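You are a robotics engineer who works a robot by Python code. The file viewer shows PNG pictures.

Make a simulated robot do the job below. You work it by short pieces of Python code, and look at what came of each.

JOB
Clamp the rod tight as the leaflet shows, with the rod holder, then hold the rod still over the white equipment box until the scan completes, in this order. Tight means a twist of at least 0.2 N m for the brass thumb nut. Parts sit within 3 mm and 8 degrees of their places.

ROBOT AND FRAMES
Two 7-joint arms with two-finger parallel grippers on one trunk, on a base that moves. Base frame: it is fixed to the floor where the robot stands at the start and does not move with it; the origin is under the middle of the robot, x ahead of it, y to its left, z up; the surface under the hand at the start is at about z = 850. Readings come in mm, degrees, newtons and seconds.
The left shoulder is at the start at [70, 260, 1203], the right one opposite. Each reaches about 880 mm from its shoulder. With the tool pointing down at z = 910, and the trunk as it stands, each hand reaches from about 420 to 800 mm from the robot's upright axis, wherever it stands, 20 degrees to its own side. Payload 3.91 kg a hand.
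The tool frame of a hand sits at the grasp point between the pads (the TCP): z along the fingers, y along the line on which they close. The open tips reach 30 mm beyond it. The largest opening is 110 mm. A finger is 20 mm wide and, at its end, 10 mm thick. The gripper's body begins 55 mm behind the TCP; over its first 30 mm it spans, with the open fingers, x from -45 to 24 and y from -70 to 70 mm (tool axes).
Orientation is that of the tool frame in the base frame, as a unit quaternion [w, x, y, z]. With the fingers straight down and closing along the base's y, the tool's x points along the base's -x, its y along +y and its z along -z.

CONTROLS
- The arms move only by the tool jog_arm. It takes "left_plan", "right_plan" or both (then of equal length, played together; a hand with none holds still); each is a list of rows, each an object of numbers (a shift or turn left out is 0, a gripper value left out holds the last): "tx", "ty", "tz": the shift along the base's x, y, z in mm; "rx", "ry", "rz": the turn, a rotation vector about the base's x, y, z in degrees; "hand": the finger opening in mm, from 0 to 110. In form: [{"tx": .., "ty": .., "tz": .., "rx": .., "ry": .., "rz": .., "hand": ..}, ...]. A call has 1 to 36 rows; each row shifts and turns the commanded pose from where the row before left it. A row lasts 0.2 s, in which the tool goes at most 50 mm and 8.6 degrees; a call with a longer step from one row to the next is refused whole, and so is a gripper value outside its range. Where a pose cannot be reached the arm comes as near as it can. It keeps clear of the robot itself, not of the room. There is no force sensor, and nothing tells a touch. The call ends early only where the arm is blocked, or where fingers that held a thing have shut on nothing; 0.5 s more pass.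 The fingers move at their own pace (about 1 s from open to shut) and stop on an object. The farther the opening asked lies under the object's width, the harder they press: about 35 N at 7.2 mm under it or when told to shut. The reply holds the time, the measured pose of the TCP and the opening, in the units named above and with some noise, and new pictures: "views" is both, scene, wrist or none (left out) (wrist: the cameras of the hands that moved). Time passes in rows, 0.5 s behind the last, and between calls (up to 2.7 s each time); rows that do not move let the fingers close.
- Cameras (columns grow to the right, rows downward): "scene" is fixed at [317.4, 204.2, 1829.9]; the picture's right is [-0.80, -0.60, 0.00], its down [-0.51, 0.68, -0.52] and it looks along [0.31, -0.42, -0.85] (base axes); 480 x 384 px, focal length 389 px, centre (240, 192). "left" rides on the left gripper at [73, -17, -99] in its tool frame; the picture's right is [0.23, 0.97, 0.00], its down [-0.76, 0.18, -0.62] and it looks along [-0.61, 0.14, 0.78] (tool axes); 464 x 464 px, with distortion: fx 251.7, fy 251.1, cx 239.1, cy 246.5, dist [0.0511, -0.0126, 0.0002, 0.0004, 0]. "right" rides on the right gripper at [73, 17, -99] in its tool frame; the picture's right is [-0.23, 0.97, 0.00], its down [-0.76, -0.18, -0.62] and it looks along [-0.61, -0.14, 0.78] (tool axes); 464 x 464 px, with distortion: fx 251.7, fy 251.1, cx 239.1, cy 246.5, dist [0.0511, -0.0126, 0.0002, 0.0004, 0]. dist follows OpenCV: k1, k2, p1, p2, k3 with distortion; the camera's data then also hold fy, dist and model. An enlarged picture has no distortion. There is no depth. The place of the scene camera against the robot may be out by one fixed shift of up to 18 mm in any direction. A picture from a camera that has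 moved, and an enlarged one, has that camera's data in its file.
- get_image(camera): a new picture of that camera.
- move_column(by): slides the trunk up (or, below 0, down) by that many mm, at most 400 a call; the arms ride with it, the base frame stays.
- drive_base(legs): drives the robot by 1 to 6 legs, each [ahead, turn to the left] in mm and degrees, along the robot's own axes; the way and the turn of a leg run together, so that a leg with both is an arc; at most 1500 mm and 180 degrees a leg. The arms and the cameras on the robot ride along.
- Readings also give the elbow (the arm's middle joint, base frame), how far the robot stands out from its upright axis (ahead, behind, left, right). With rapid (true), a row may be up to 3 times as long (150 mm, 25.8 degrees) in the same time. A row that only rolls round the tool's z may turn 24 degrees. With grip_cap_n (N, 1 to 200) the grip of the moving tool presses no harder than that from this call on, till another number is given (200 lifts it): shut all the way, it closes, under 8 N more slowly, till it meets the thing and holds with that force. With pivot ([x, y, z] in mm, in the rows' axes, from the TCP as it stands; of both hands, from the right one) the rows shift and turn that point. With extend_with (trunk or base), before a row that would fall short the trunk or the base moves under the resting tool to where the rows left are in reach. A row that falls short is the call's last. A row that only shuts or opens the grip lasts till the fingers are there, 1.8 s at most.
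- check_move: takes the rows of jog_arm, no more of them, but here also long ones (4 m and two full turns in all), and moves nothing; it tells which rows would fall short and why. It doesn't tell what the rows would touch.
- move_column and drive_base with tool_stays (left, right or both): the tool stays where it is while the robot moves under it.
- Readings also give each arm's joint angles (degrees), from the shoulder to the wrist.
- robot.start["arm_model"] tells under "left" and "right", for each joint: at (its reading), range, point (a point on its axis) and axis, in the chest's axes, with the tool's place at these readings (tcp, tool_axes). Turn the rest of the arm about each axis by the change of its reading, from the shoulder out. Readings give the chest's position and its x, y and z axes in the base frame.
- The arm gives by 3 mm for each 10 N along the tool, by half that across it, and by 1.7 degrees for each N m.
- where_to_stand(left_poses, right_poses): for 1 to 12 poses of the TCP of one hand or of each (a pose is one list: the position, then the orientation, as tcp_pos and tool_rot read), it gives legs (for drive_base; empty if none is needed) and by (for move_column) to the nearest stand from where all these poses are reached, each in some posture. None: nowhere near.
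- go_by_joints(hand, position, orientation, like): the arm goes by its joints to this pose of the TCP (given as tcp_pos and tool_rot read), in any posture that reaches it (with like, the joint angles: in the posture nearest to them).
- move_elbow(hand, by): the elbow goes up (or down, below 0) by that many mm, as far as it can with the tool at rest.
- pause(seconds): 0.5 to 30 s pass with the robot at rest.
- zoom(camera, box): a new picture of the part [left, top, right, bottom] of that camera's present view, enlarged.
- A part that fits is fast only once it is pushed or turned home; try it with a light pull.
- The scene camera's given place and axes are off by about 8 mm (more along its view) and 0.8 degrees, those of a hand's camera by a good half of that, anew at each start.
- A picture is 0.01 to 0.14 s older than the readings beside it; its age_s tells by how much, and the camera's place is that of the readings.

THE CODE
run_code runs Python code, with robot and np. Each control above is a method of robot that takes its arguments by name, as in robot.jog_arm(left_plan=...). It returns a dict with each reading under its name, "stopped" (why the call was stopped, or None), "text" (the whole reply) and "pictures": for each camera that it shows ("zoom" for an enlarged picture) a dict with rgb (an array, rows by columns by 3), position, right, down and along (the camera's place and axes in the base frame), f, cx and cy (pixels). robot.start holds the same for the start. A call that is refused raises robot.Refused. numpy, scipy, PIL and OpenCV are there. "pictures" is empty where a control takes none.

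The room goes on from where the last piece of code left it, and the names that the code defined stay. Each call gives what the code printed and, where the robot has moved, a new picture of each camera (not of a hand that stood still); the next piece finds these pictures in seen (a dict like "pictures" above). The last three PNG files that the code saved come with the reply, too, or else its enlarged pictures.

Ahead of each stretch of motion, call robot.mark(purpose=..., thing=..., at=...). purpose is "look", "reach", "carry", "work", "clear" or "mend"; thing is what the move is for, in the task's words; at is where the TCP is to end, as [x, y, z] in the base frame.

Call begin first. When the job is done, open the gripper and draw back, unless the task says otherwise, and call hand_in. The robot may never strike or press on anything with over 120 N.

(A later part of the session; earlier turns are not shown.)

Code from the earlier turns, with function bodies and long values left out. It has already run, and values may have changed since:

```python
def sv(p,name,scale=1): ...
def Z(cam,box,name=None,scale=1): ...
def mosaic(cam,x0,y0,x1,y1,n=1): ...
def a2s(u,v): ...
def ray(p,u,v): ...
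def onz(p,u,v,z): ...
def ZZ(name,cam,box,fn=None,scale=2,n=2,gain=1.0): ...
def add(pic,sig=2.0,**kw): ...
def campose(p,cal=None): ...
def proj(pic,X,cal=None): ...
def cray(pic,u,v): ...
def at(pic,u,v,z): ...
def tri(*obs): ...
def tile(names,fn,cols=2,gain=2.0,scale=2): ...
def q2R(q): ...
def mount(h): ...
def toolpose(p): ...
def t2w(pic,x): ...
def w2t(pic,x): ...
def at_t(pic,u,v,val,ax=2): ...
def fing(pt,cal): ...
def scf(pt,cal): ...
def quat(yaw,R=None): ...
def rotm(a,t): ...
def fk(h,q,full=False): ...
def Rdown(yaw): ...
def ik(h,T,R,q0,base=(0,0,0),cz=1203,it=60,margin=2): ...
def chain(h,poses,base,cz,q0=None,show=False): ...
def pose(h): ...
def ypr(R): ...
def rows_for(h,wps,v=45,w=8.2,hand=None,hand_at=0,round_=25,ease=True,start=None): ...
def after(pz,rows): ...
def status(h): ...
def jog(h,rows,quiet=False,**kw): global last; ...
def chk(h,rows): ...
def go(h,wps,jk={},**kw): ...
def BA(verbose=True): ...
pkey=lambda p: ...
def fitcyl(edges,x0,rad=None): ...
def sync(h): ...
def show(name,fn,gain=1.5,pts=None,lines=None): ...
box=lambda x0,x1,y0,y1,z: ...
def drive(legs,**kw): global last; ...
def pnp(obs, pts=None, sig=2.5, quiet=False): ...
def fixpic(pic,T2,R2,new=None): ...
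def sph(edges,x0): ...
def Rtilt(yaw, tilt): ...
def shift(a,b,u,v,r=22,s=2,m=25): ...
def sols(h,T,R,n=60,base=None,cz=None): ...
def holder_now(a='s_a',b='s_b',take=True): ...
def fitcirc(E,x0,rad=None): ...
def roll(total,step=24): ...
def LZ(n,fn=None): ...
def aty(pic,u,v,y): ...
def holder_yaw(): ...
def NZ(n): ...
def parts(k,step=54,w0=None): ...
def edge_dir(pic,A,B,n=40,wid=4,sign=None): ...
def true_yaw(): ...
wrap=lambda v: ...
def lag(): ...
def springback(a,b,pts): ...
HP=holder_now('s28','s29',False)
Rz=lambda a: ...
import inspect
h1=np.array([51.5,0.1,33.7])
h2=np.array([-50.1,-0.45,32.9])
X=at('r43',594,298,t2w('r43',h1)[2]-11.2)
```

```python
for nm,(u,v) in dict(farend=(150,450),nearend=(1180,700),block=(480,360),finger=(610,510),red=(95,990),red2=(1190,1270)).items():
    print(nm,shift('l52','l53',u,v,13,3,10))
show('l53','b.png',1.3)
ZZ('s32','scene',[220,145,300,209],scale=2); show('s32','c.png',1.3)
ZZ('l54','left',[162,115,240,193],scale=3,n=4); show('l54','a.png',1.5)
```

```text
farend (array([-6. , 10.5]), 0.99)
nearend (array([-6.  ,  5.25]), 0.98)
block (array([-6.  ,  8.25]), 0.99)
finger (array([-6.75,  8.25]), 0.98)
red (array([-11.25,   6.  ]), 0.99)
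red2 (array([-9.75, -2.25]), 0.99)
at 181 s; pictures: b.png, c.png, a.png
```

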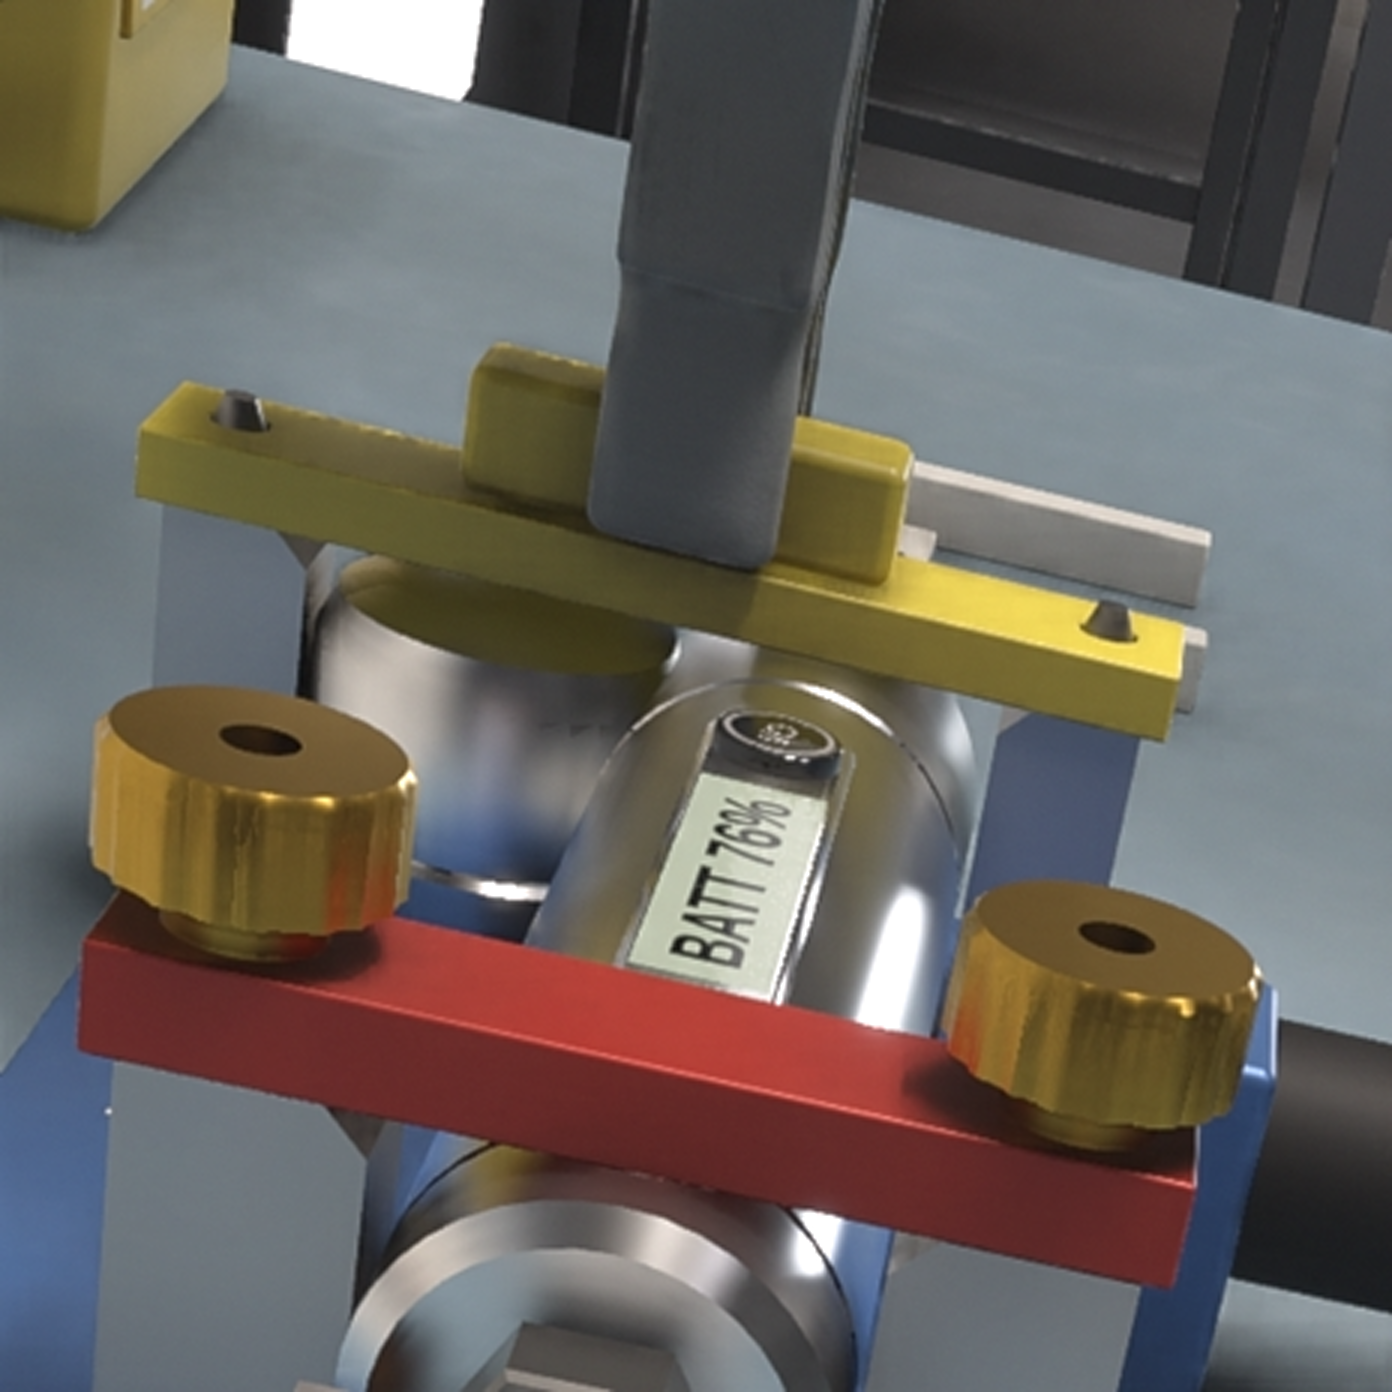

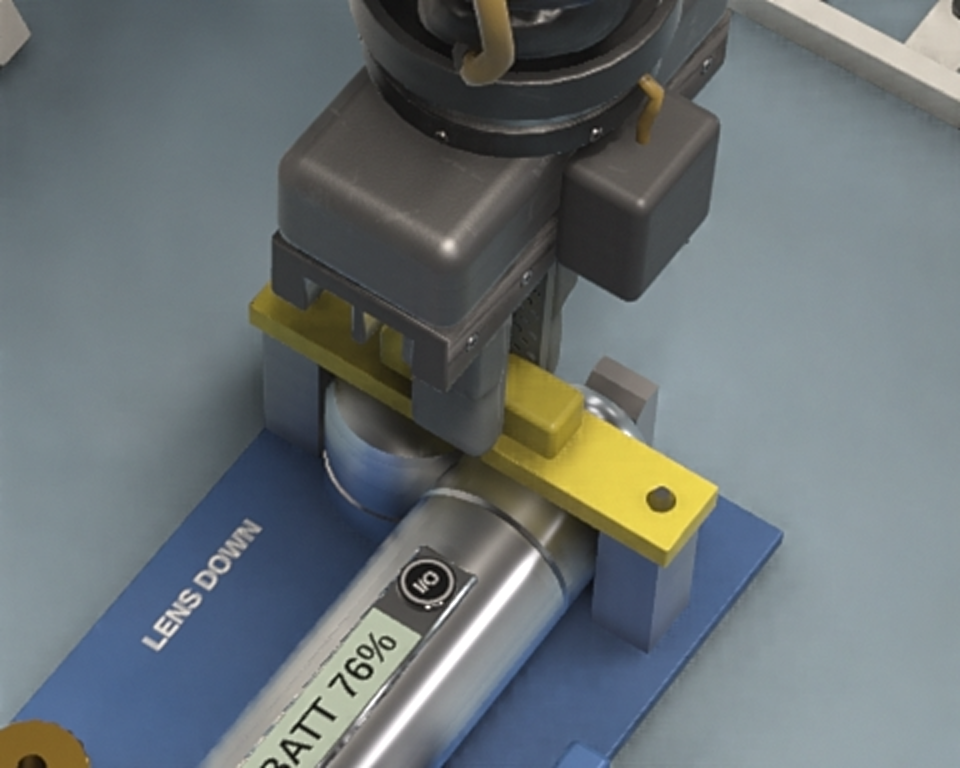

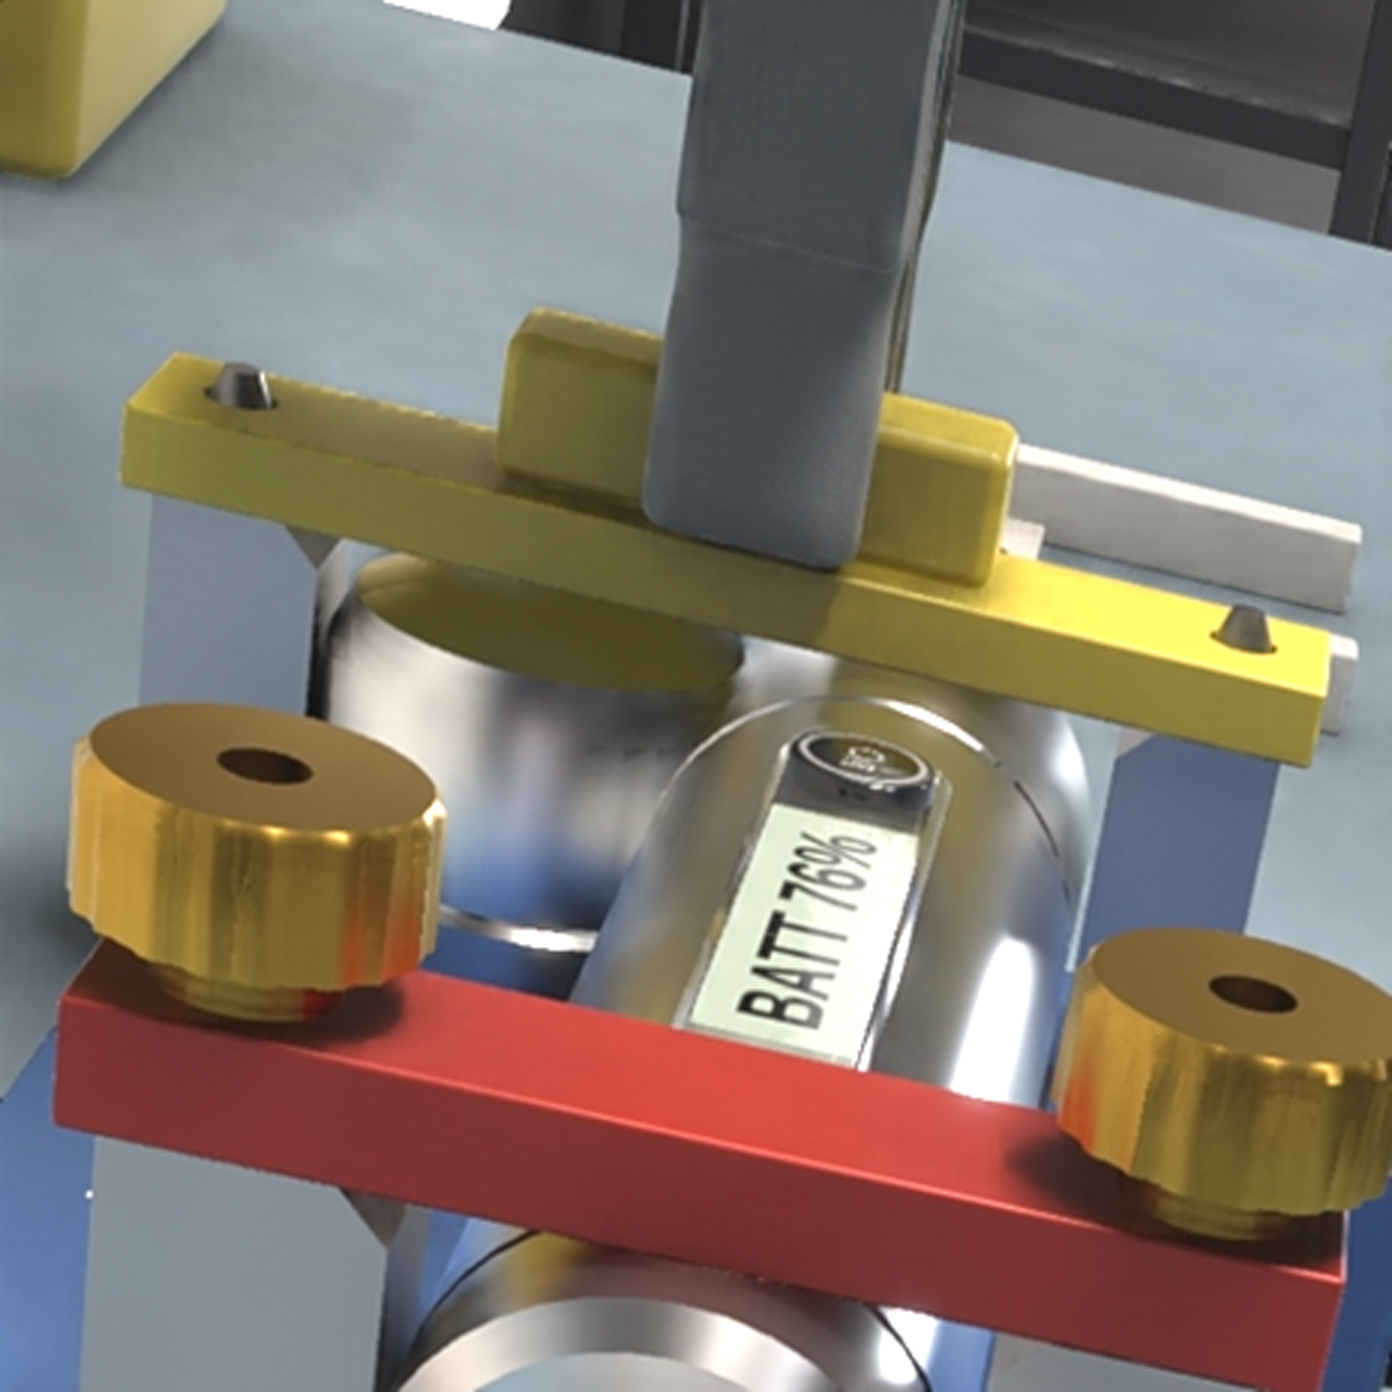

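```python
robot.mark(purpose='work',thing='yellow bar',at=[660.1,-322.6,941.5])
jog('right',[{'tz':4},{'tz':4},{'tz':2.8}])
ZZ('l55','left',[162,115,240,193],scale=3,n=3); show('l55','a.png',1.5)
ZZ('r46','right',[110,60,370,320],scale=3); show('r46','b.png',1.3)
for nm,(u,v) in dict(farend=(130,440),nearend=(1320,720),block=(510,340),finger=(660,510),red=(65,1050),nut=(265,765),nut2=(1250,992),btn=(860,760),H=(1340,540)).items():
    print(nm,shift('l54','l55',u,v,13,3,10))
for nm,(u,v) in dict(barend=(470,240),plFH=(935,80),L=(110,450),btn=(398,950)).items():
    print(nm,shift('r45','r46',u,v,13,3,10),shift('r44','r46',u,v,13,3,10))
```

```text
right cmd [ 660.1  -322.61  941.52] [-178.76    0.11   -0.43] | cam [ 661.08 -321.14  940.95] [-178.99    0.2    -0.56] | read [ 661.3 -321.3  941.2] w 12.4 q [  94   21 -114  127  -70  -11   22] t 181.6
farend (array([ 9., -3.]), 0.99)
nearend (array([ 9.  , -2.25]), 0.99)
block (array([ 9.  , -2.25]), 0.99)
finger (array([ 9.75, -2.25]), 0.99)
red (array([13.5, -9. ]), 1.0)
nut (array([12.  , -3.75]), 1.0)
nut2 (array([12.75, -2.25]), 1.0)
btn (array([ 9.75, -2.25]), 0.97)
H (array([ 5.25, -0.75]), 0.99)
barend (array([0.  , 0.75]), 1.0) (array([ 0.  , -0.75]), 0.99)
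plFH (array([0.  , 0.75]), 0.98) (array([ 0.75, -2.25]), 0.98)
L (array([0.75, 0.75]), 0.99) (array([-2.25,  0.  ]), 1.0)
btn (array([0., 0.]), 0.97) (array([-0.75,  2.25]), 0.97)
at 182 s; pictures: scene, left, a.png, b.png
```

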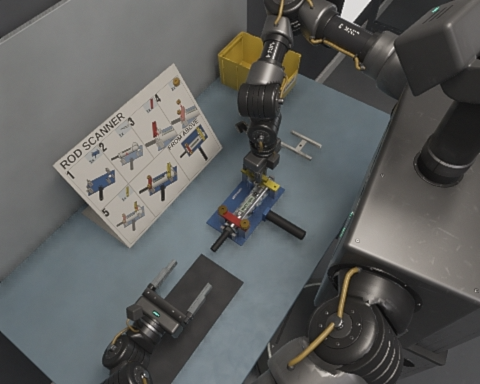

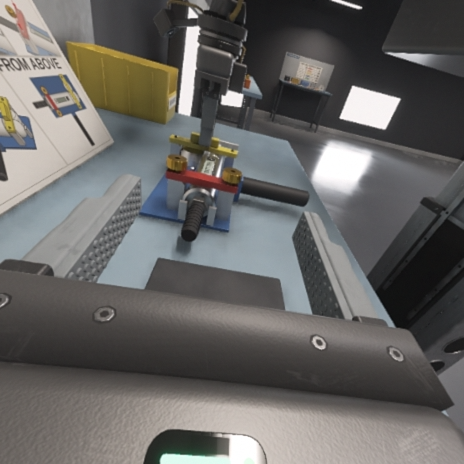

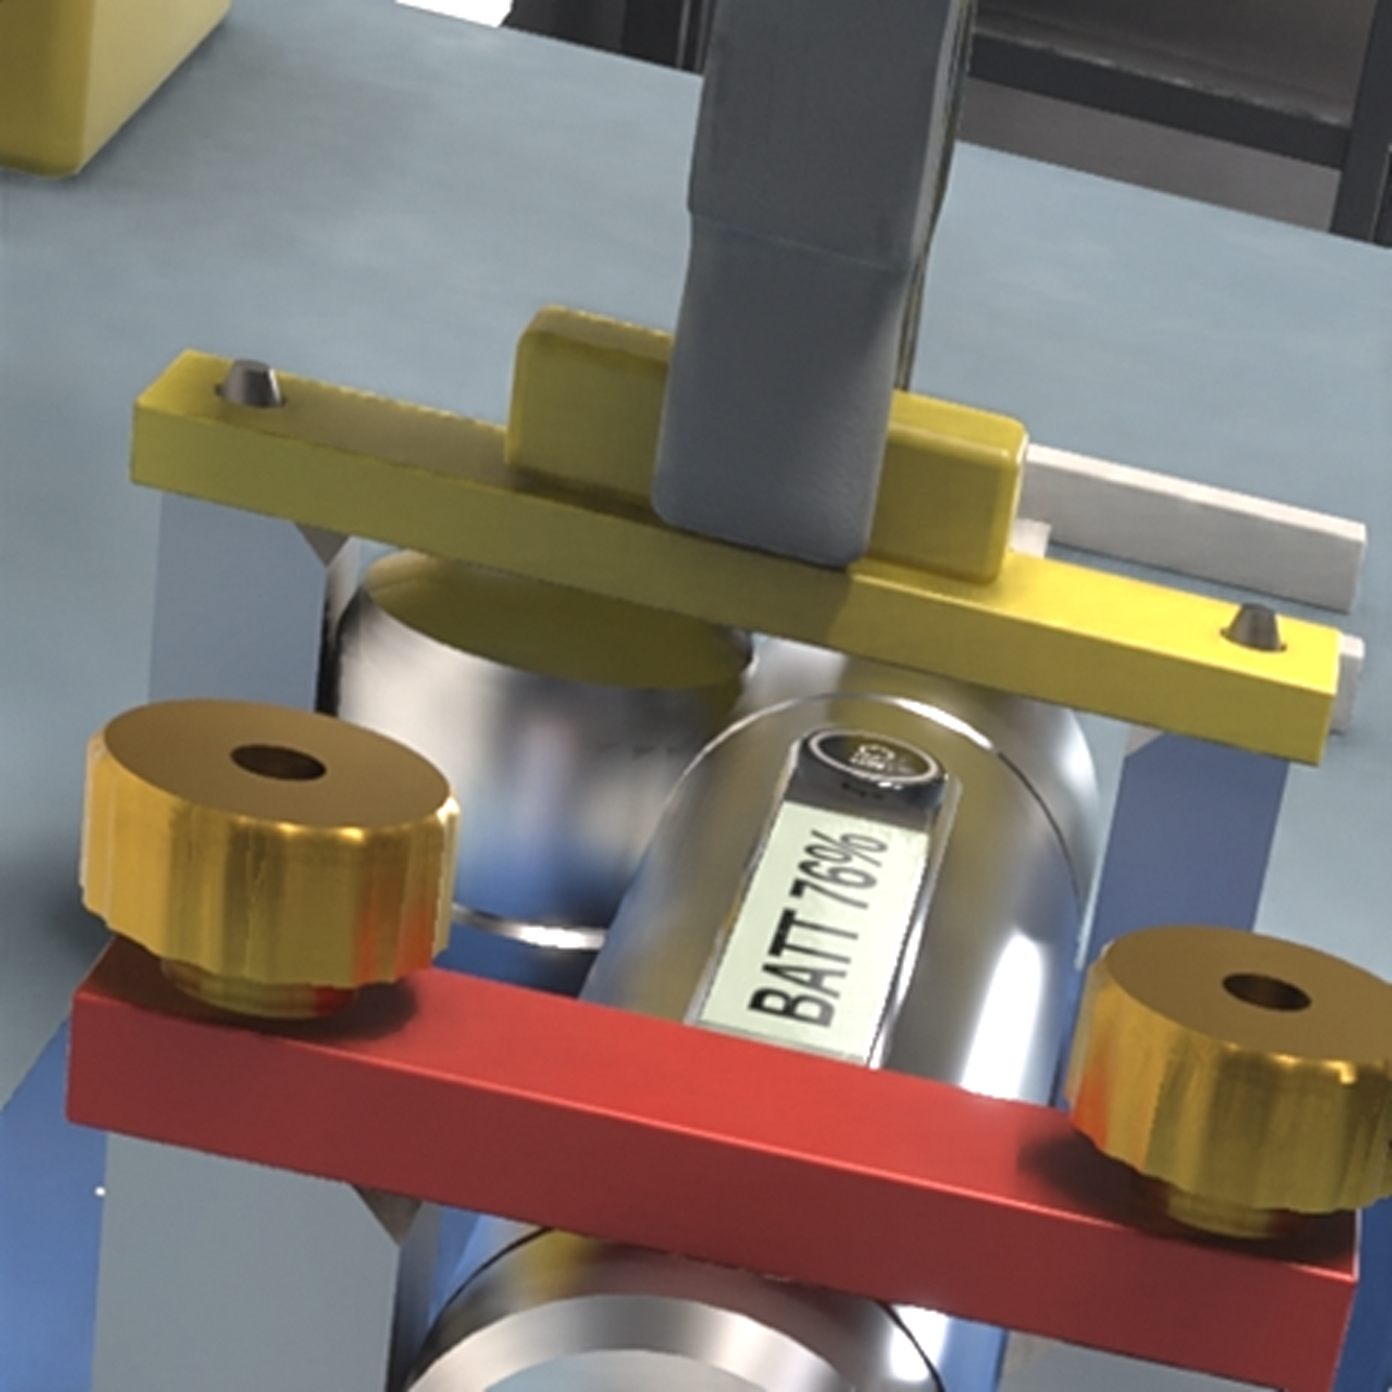

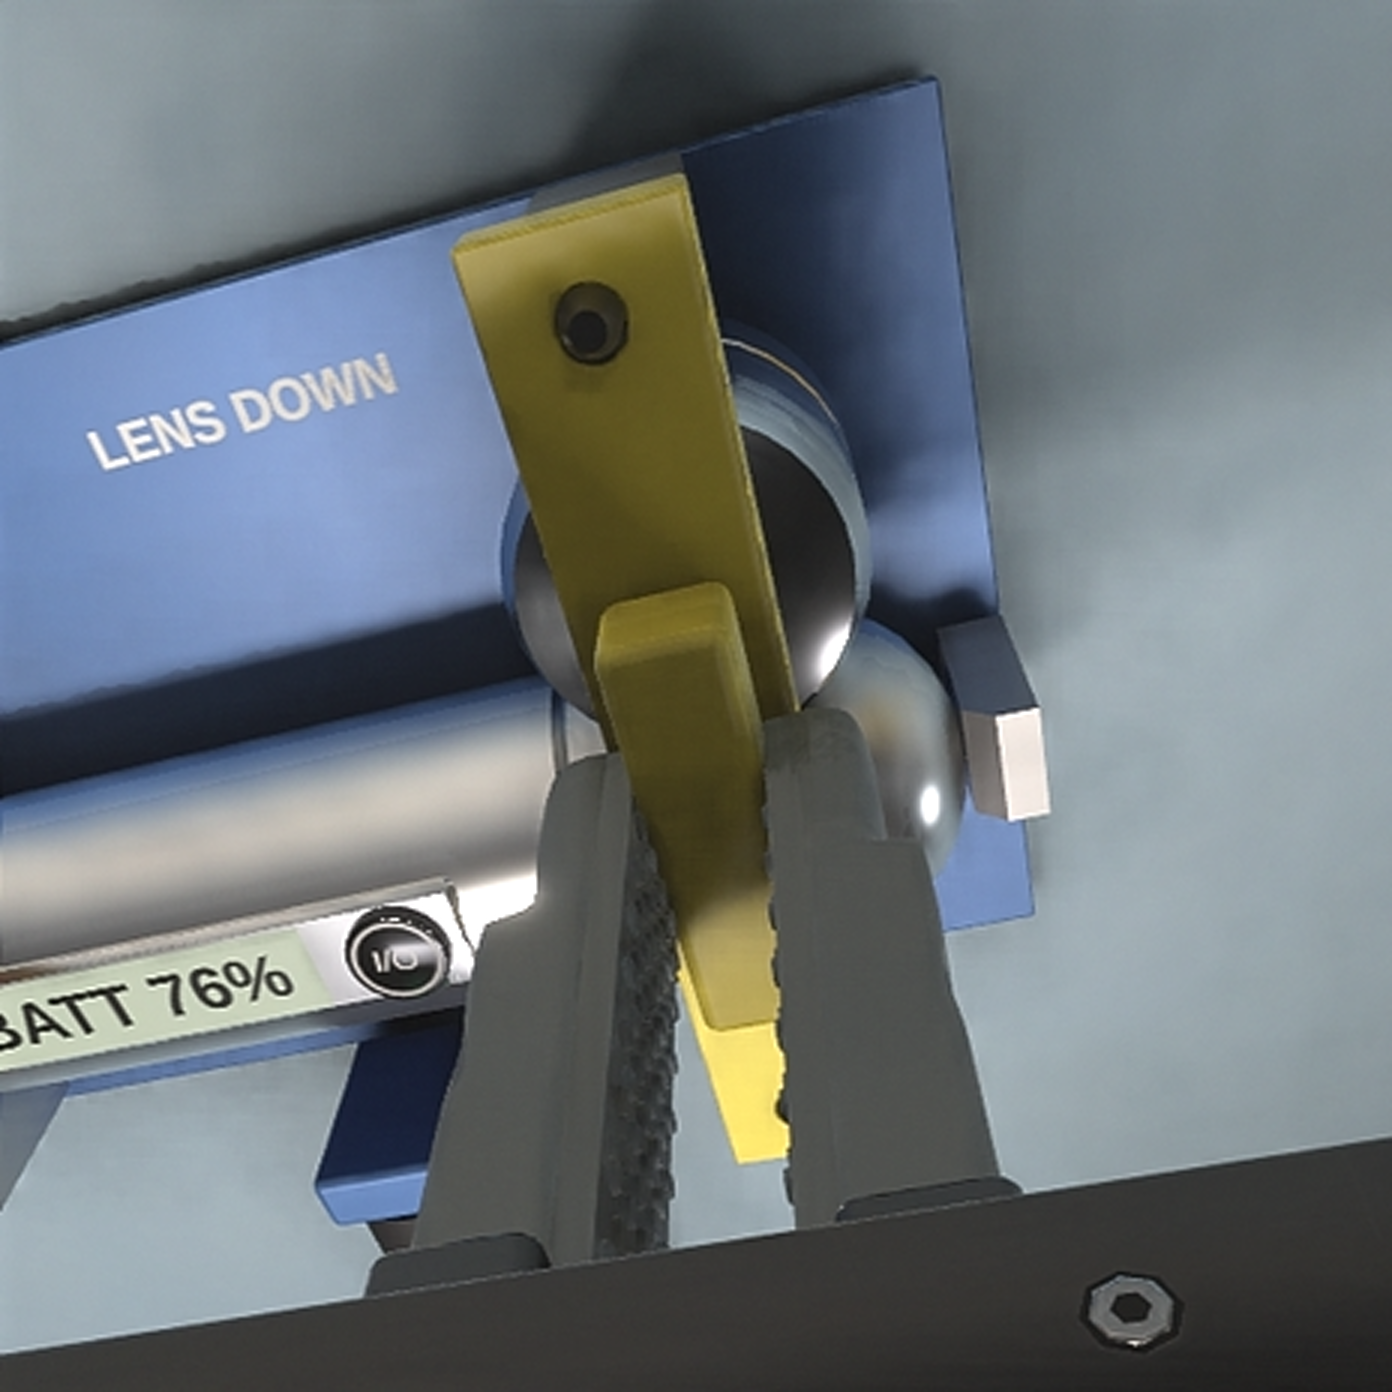

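```python
jog('right',[{'tz':1.8}])
ZZ('l56','left',[162,115,240,193],scale=3,n=3); show('l56','a.png',1.5)
ZZ('r47','right',[110,60,370,320],scale=3)
for nm,(u,v) in dict(farend=(140,440),nearend=(1325,720),block=(520,340),finger=(670,510),nut=(277,762),nut2=(1262,990),btn=(870,757),H=(1345,540),pinF=(250,385),pinN=(1255,625)).items():
    print(nm,shift('l55','l56',u,v,13,3,10))
for nm,(u,v) in dict(barend=(470,240),plFH=(935,80),L=(110,450),btn=(398,950)).items():
    print(nm,shift('r46','r47',u,v,13,3,10))
```

```text
right cmd [ 660.1  -322.61  943.32] [-178.76    0.11   -0.43] | cam [ 661.02 -321.14  940.99] [-178.99    0.2    -0.52] | read [ 661.3 -321.4  941.2] w 12.4 q [  94   21 -114  127  -70  -11   22] t 182.0
farend (array([3.75, 5.25]), 0.99)
nearend (array([2.25, 3.75]), 0.99)
block (array([3. , 4.5]), 1.0)
finger (array([3.  , 3.75]), 0.98)
nut (array([4.5 , 5.25]), 1.0)
nut2 (array([3.  , 5.25]), 1.0)
btn (array([4.5, 4.5]), 0.93)
H (array([3., 3.]), 0.99)
pinF (array([3.  , 3.75]), 0.99)
pinN (array([2.25, 3.75]), 0.99)
barend (array([0., 0.]), 1.0)
plFH (array([0., 0.]), 1.0)
L (array([0., 0.]), 1.0)
btn (array([0., 0.]), 0.99)
at 182 s; pictures: scene, a.png
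```

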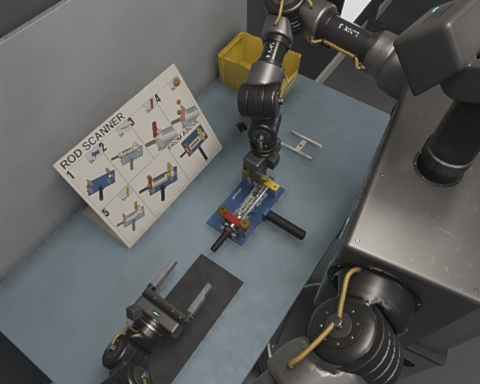

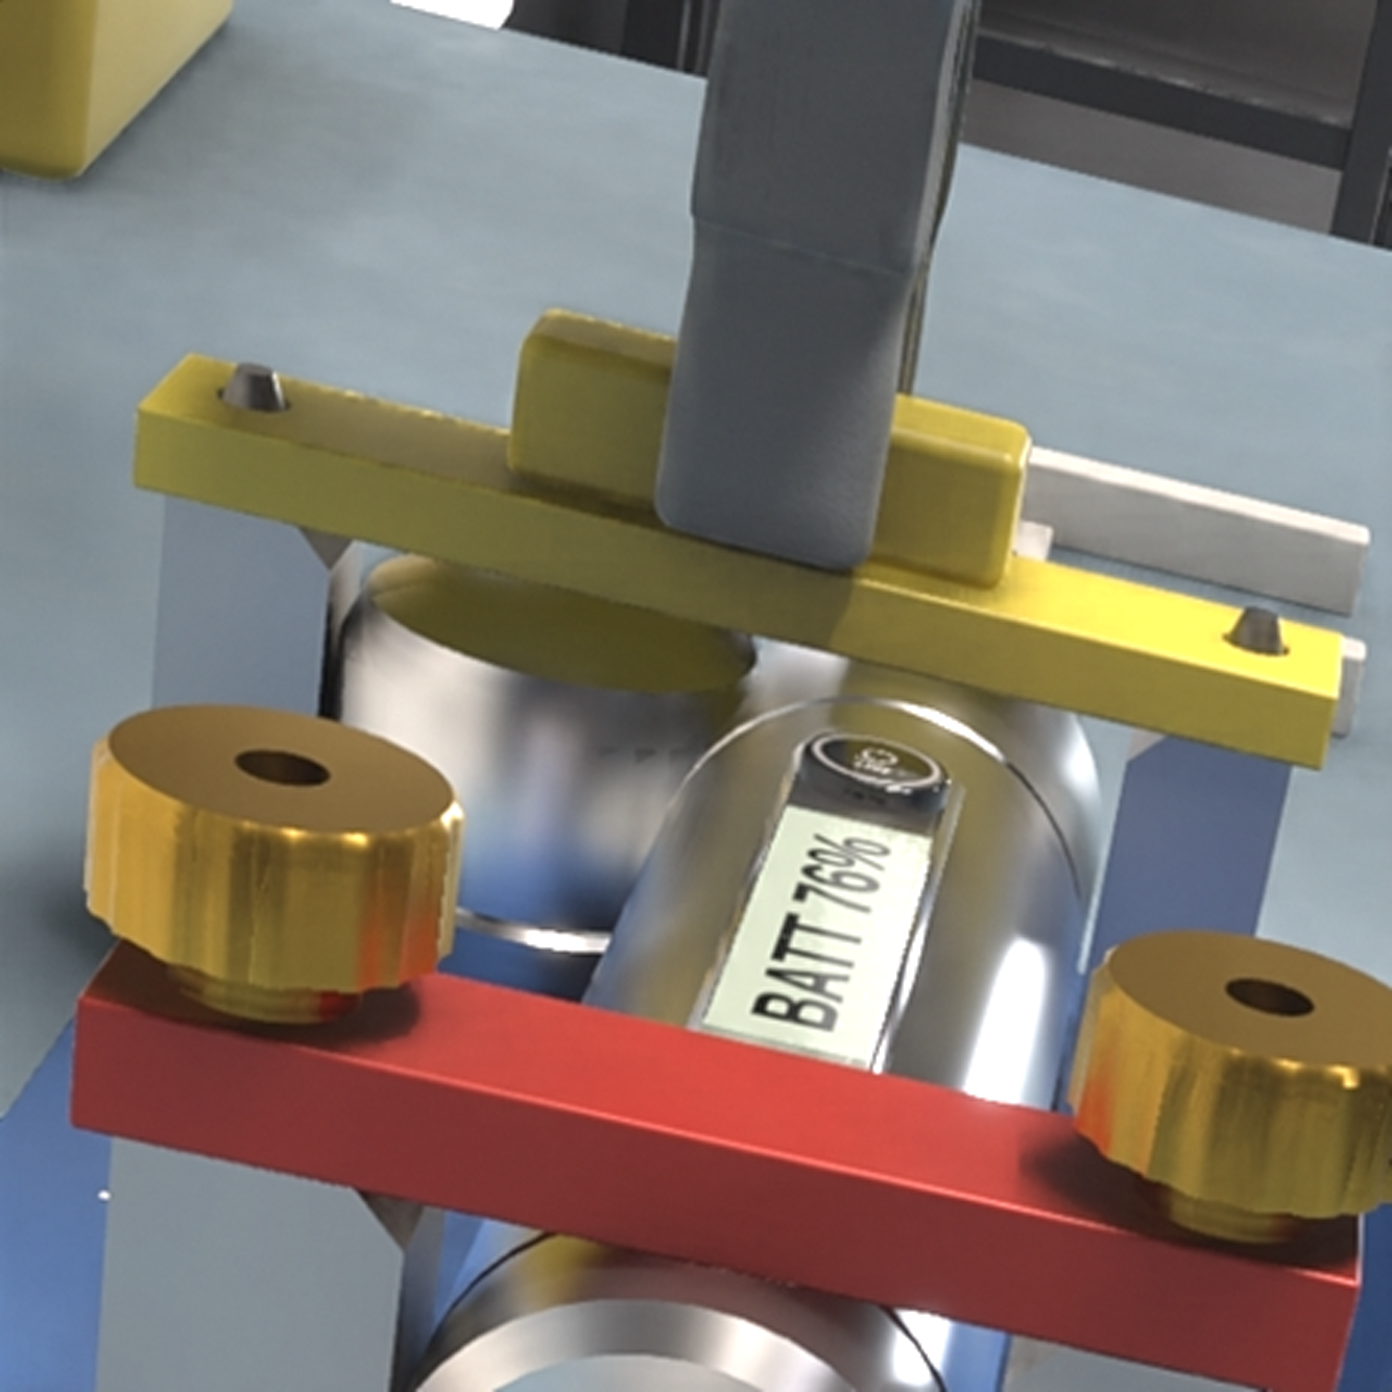

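```python
ZZ('s33','scene',[220,160,300,224],scale=2,n=3)
jog('right',[{'tz':2.0}])
ZZ('l57','left',[162,115,240,193],scale=3,n=3); show('l57','a.png',1.5)
ZZ('r48','right',[110,60,370,320],scale=3)
ZZ('s34','scene',[220,160,300,224],scale=2,n=3)
for nm,(u,v) in dict(farend=(140,440),nearend=(1325,720),block=(520,340),finger=(670,510),nut=(277,762),nut2=(1262,990),btn=(870,757),H=(1345,540),pinF=(250,385),pinN=(1255,625)).items():
    print(nm,shift('l56','l57',u,v,13,3,10))
for nm,(u,v) in dict(barend=(470,240),plFH=(935,80),L=(110,450),btn=(398,950)).items():
    print(nm,shift('r47','r48',u,v,13,3,10))
for nm,(u,v) in dict(pin=(662,318),plNH=(780,355),btn=(425,400),L=(160,460)).items():
    print(nm,shift('s33','s34',u,v,16,2,10))
```

```text
right cmd [ 660.1  -322.61  945.32] [-178.76    0.11   -0.43] | cam [ 661.71 -320.92  943.32] [-179.02   -0.21   -0.57] | read [ 660.8 -321.6  943.1] w 12.4 q [  94   21 -114  127  -70  -11   22] t 182.6
farend (array([  6. , -13.5]), 0.99)
nearend (array([  6.75, -11.25]), 0.98)
block (array([  6.  , -12.75]), 0.99)
finger (array([  5.25, -11.25]), 0.98)
nut (array([ 3.75, -3.75]), 1.0)
nut2 (array([ 4.5 , -2.25]), 1.0)
btn (array([ 3.75, -9.75]), 0.94)
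H (array([ 0.75, -0.75]), 1.0)
pinF (array([  6., -12.]), 0.99)
pinN (array([  6.75, -11.25]), 0.97)
barend (array([0., 0.]), 1.0)
plFH (array([ 0.75, -0.75]), 0.98)
L (array([ 0.75, -0.75]), 0.99)
btn (array([0., 0.]), 0.97)
pin (array([ 1.5, -3. ]), 0.99)
plNH (array([ 2., -4.]), 0.99)
btn (array([ 1. , -2.5]), 0.95)
L (array([ 1.5, -3. ]), 1.0)
at 183 s; pictures: scene, a.png
```

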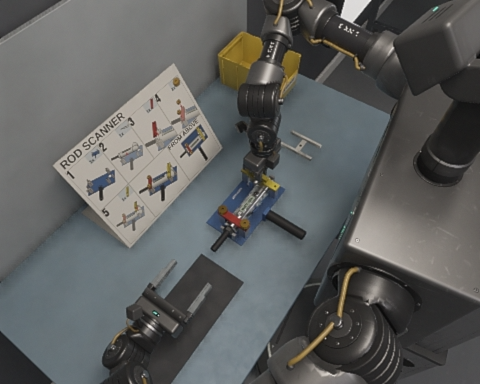

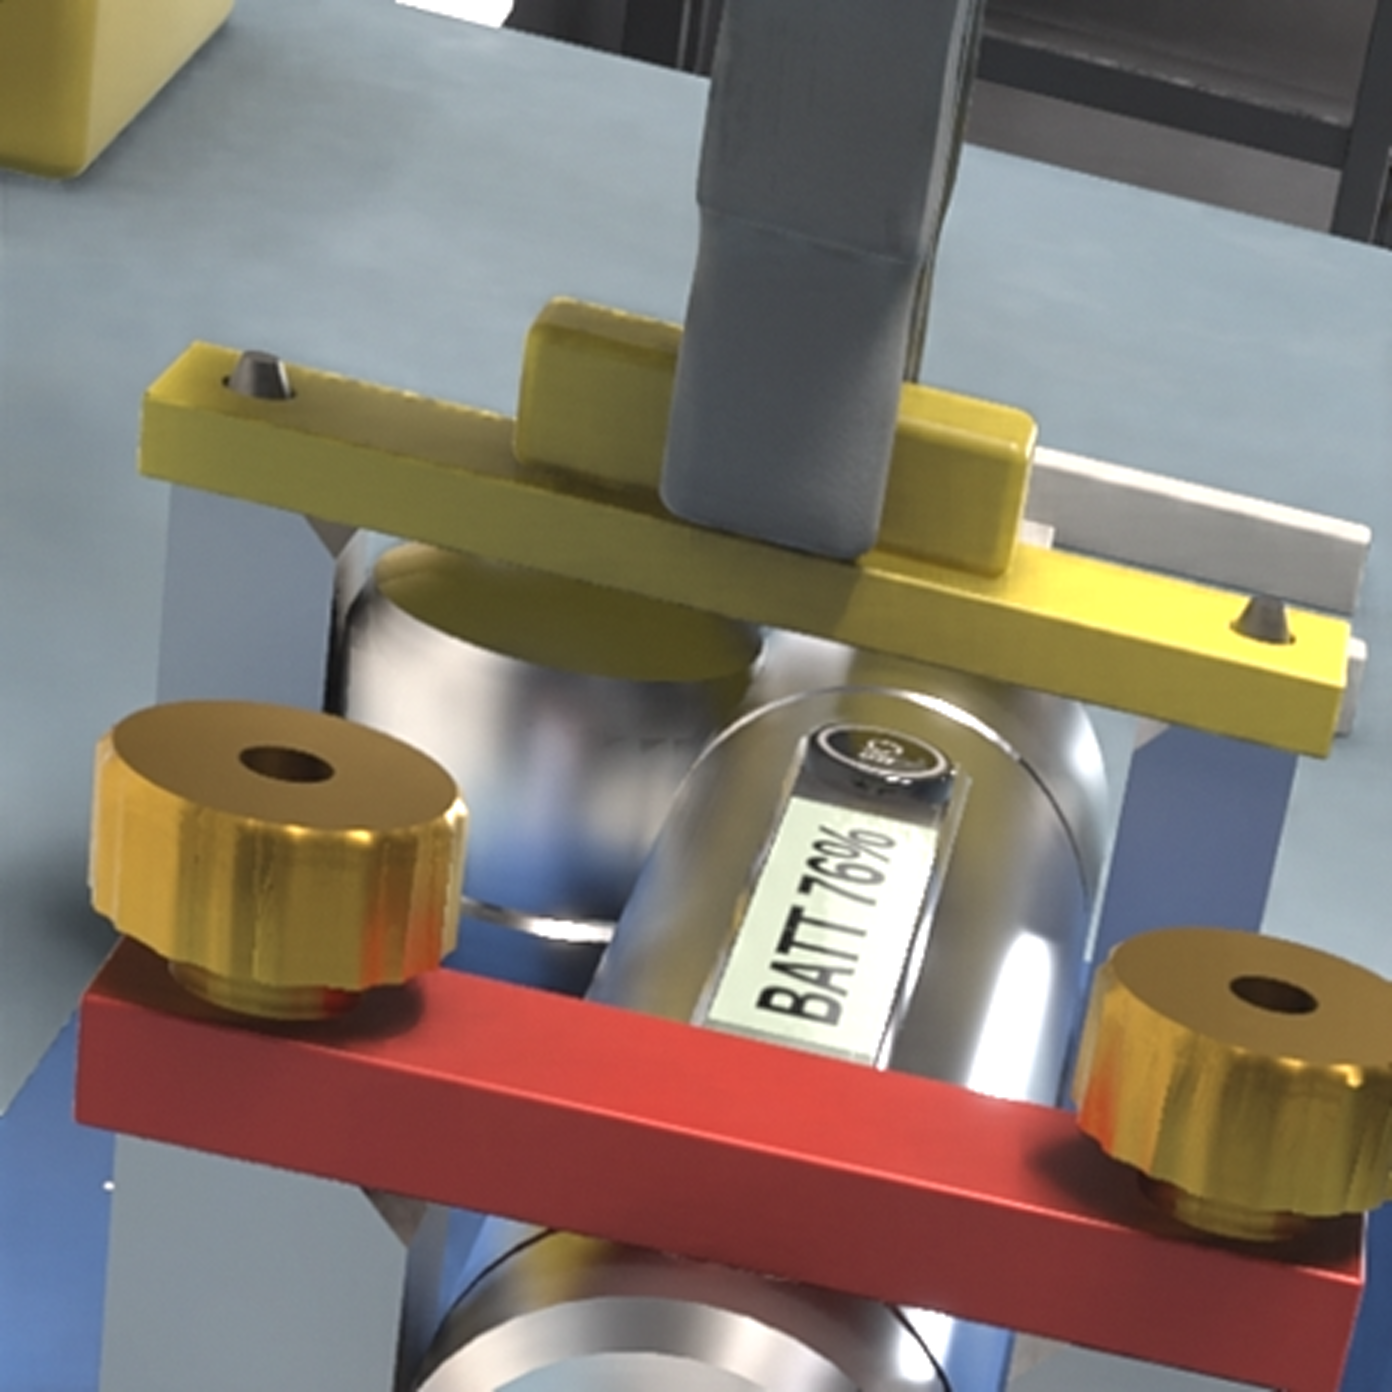

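```python
robot.mark(purpose='clear',thing='yellow bar',at=[660,-322,1000])
jog('right',[{'tz':-3},{'tz':-2.5},{'hand':40}])
ZZ('l58','left',[170,0,300,130],scale=3,n=3)
o,R=pose('right')
L=[[o+R@np.array(p) for p in [(-45,0,-85),(-45,0,-55),(24,0,-55),(24,0,-85)]],[o+R@np.array(p) for p in [(0,0,-150),(0,0,30)]]]
show('l58','a.png',1.8,lines=L)
ZZ('s35','scene',[220,125,300,189],scale=2,n=3); show('s35','b.png',1.5)
ZZ('l59','left',[160,110,320,270],scale=3,n=3); show('l59','c.png',1.4)
```

```text
right cmd [ 660.1  -322.61  939.82] [-178.76    0.11   -0.43] | cam [ 661.43 -322.58  940.58] [-179.01    0.45   -0.35] | read [ 660.8 -321.9  940.8] w 39.8 q [  94   22 -114  126  -69  -11   21] t 183.6
at 184 s; pictures: scene, right, a.png, b.png, c.png
```

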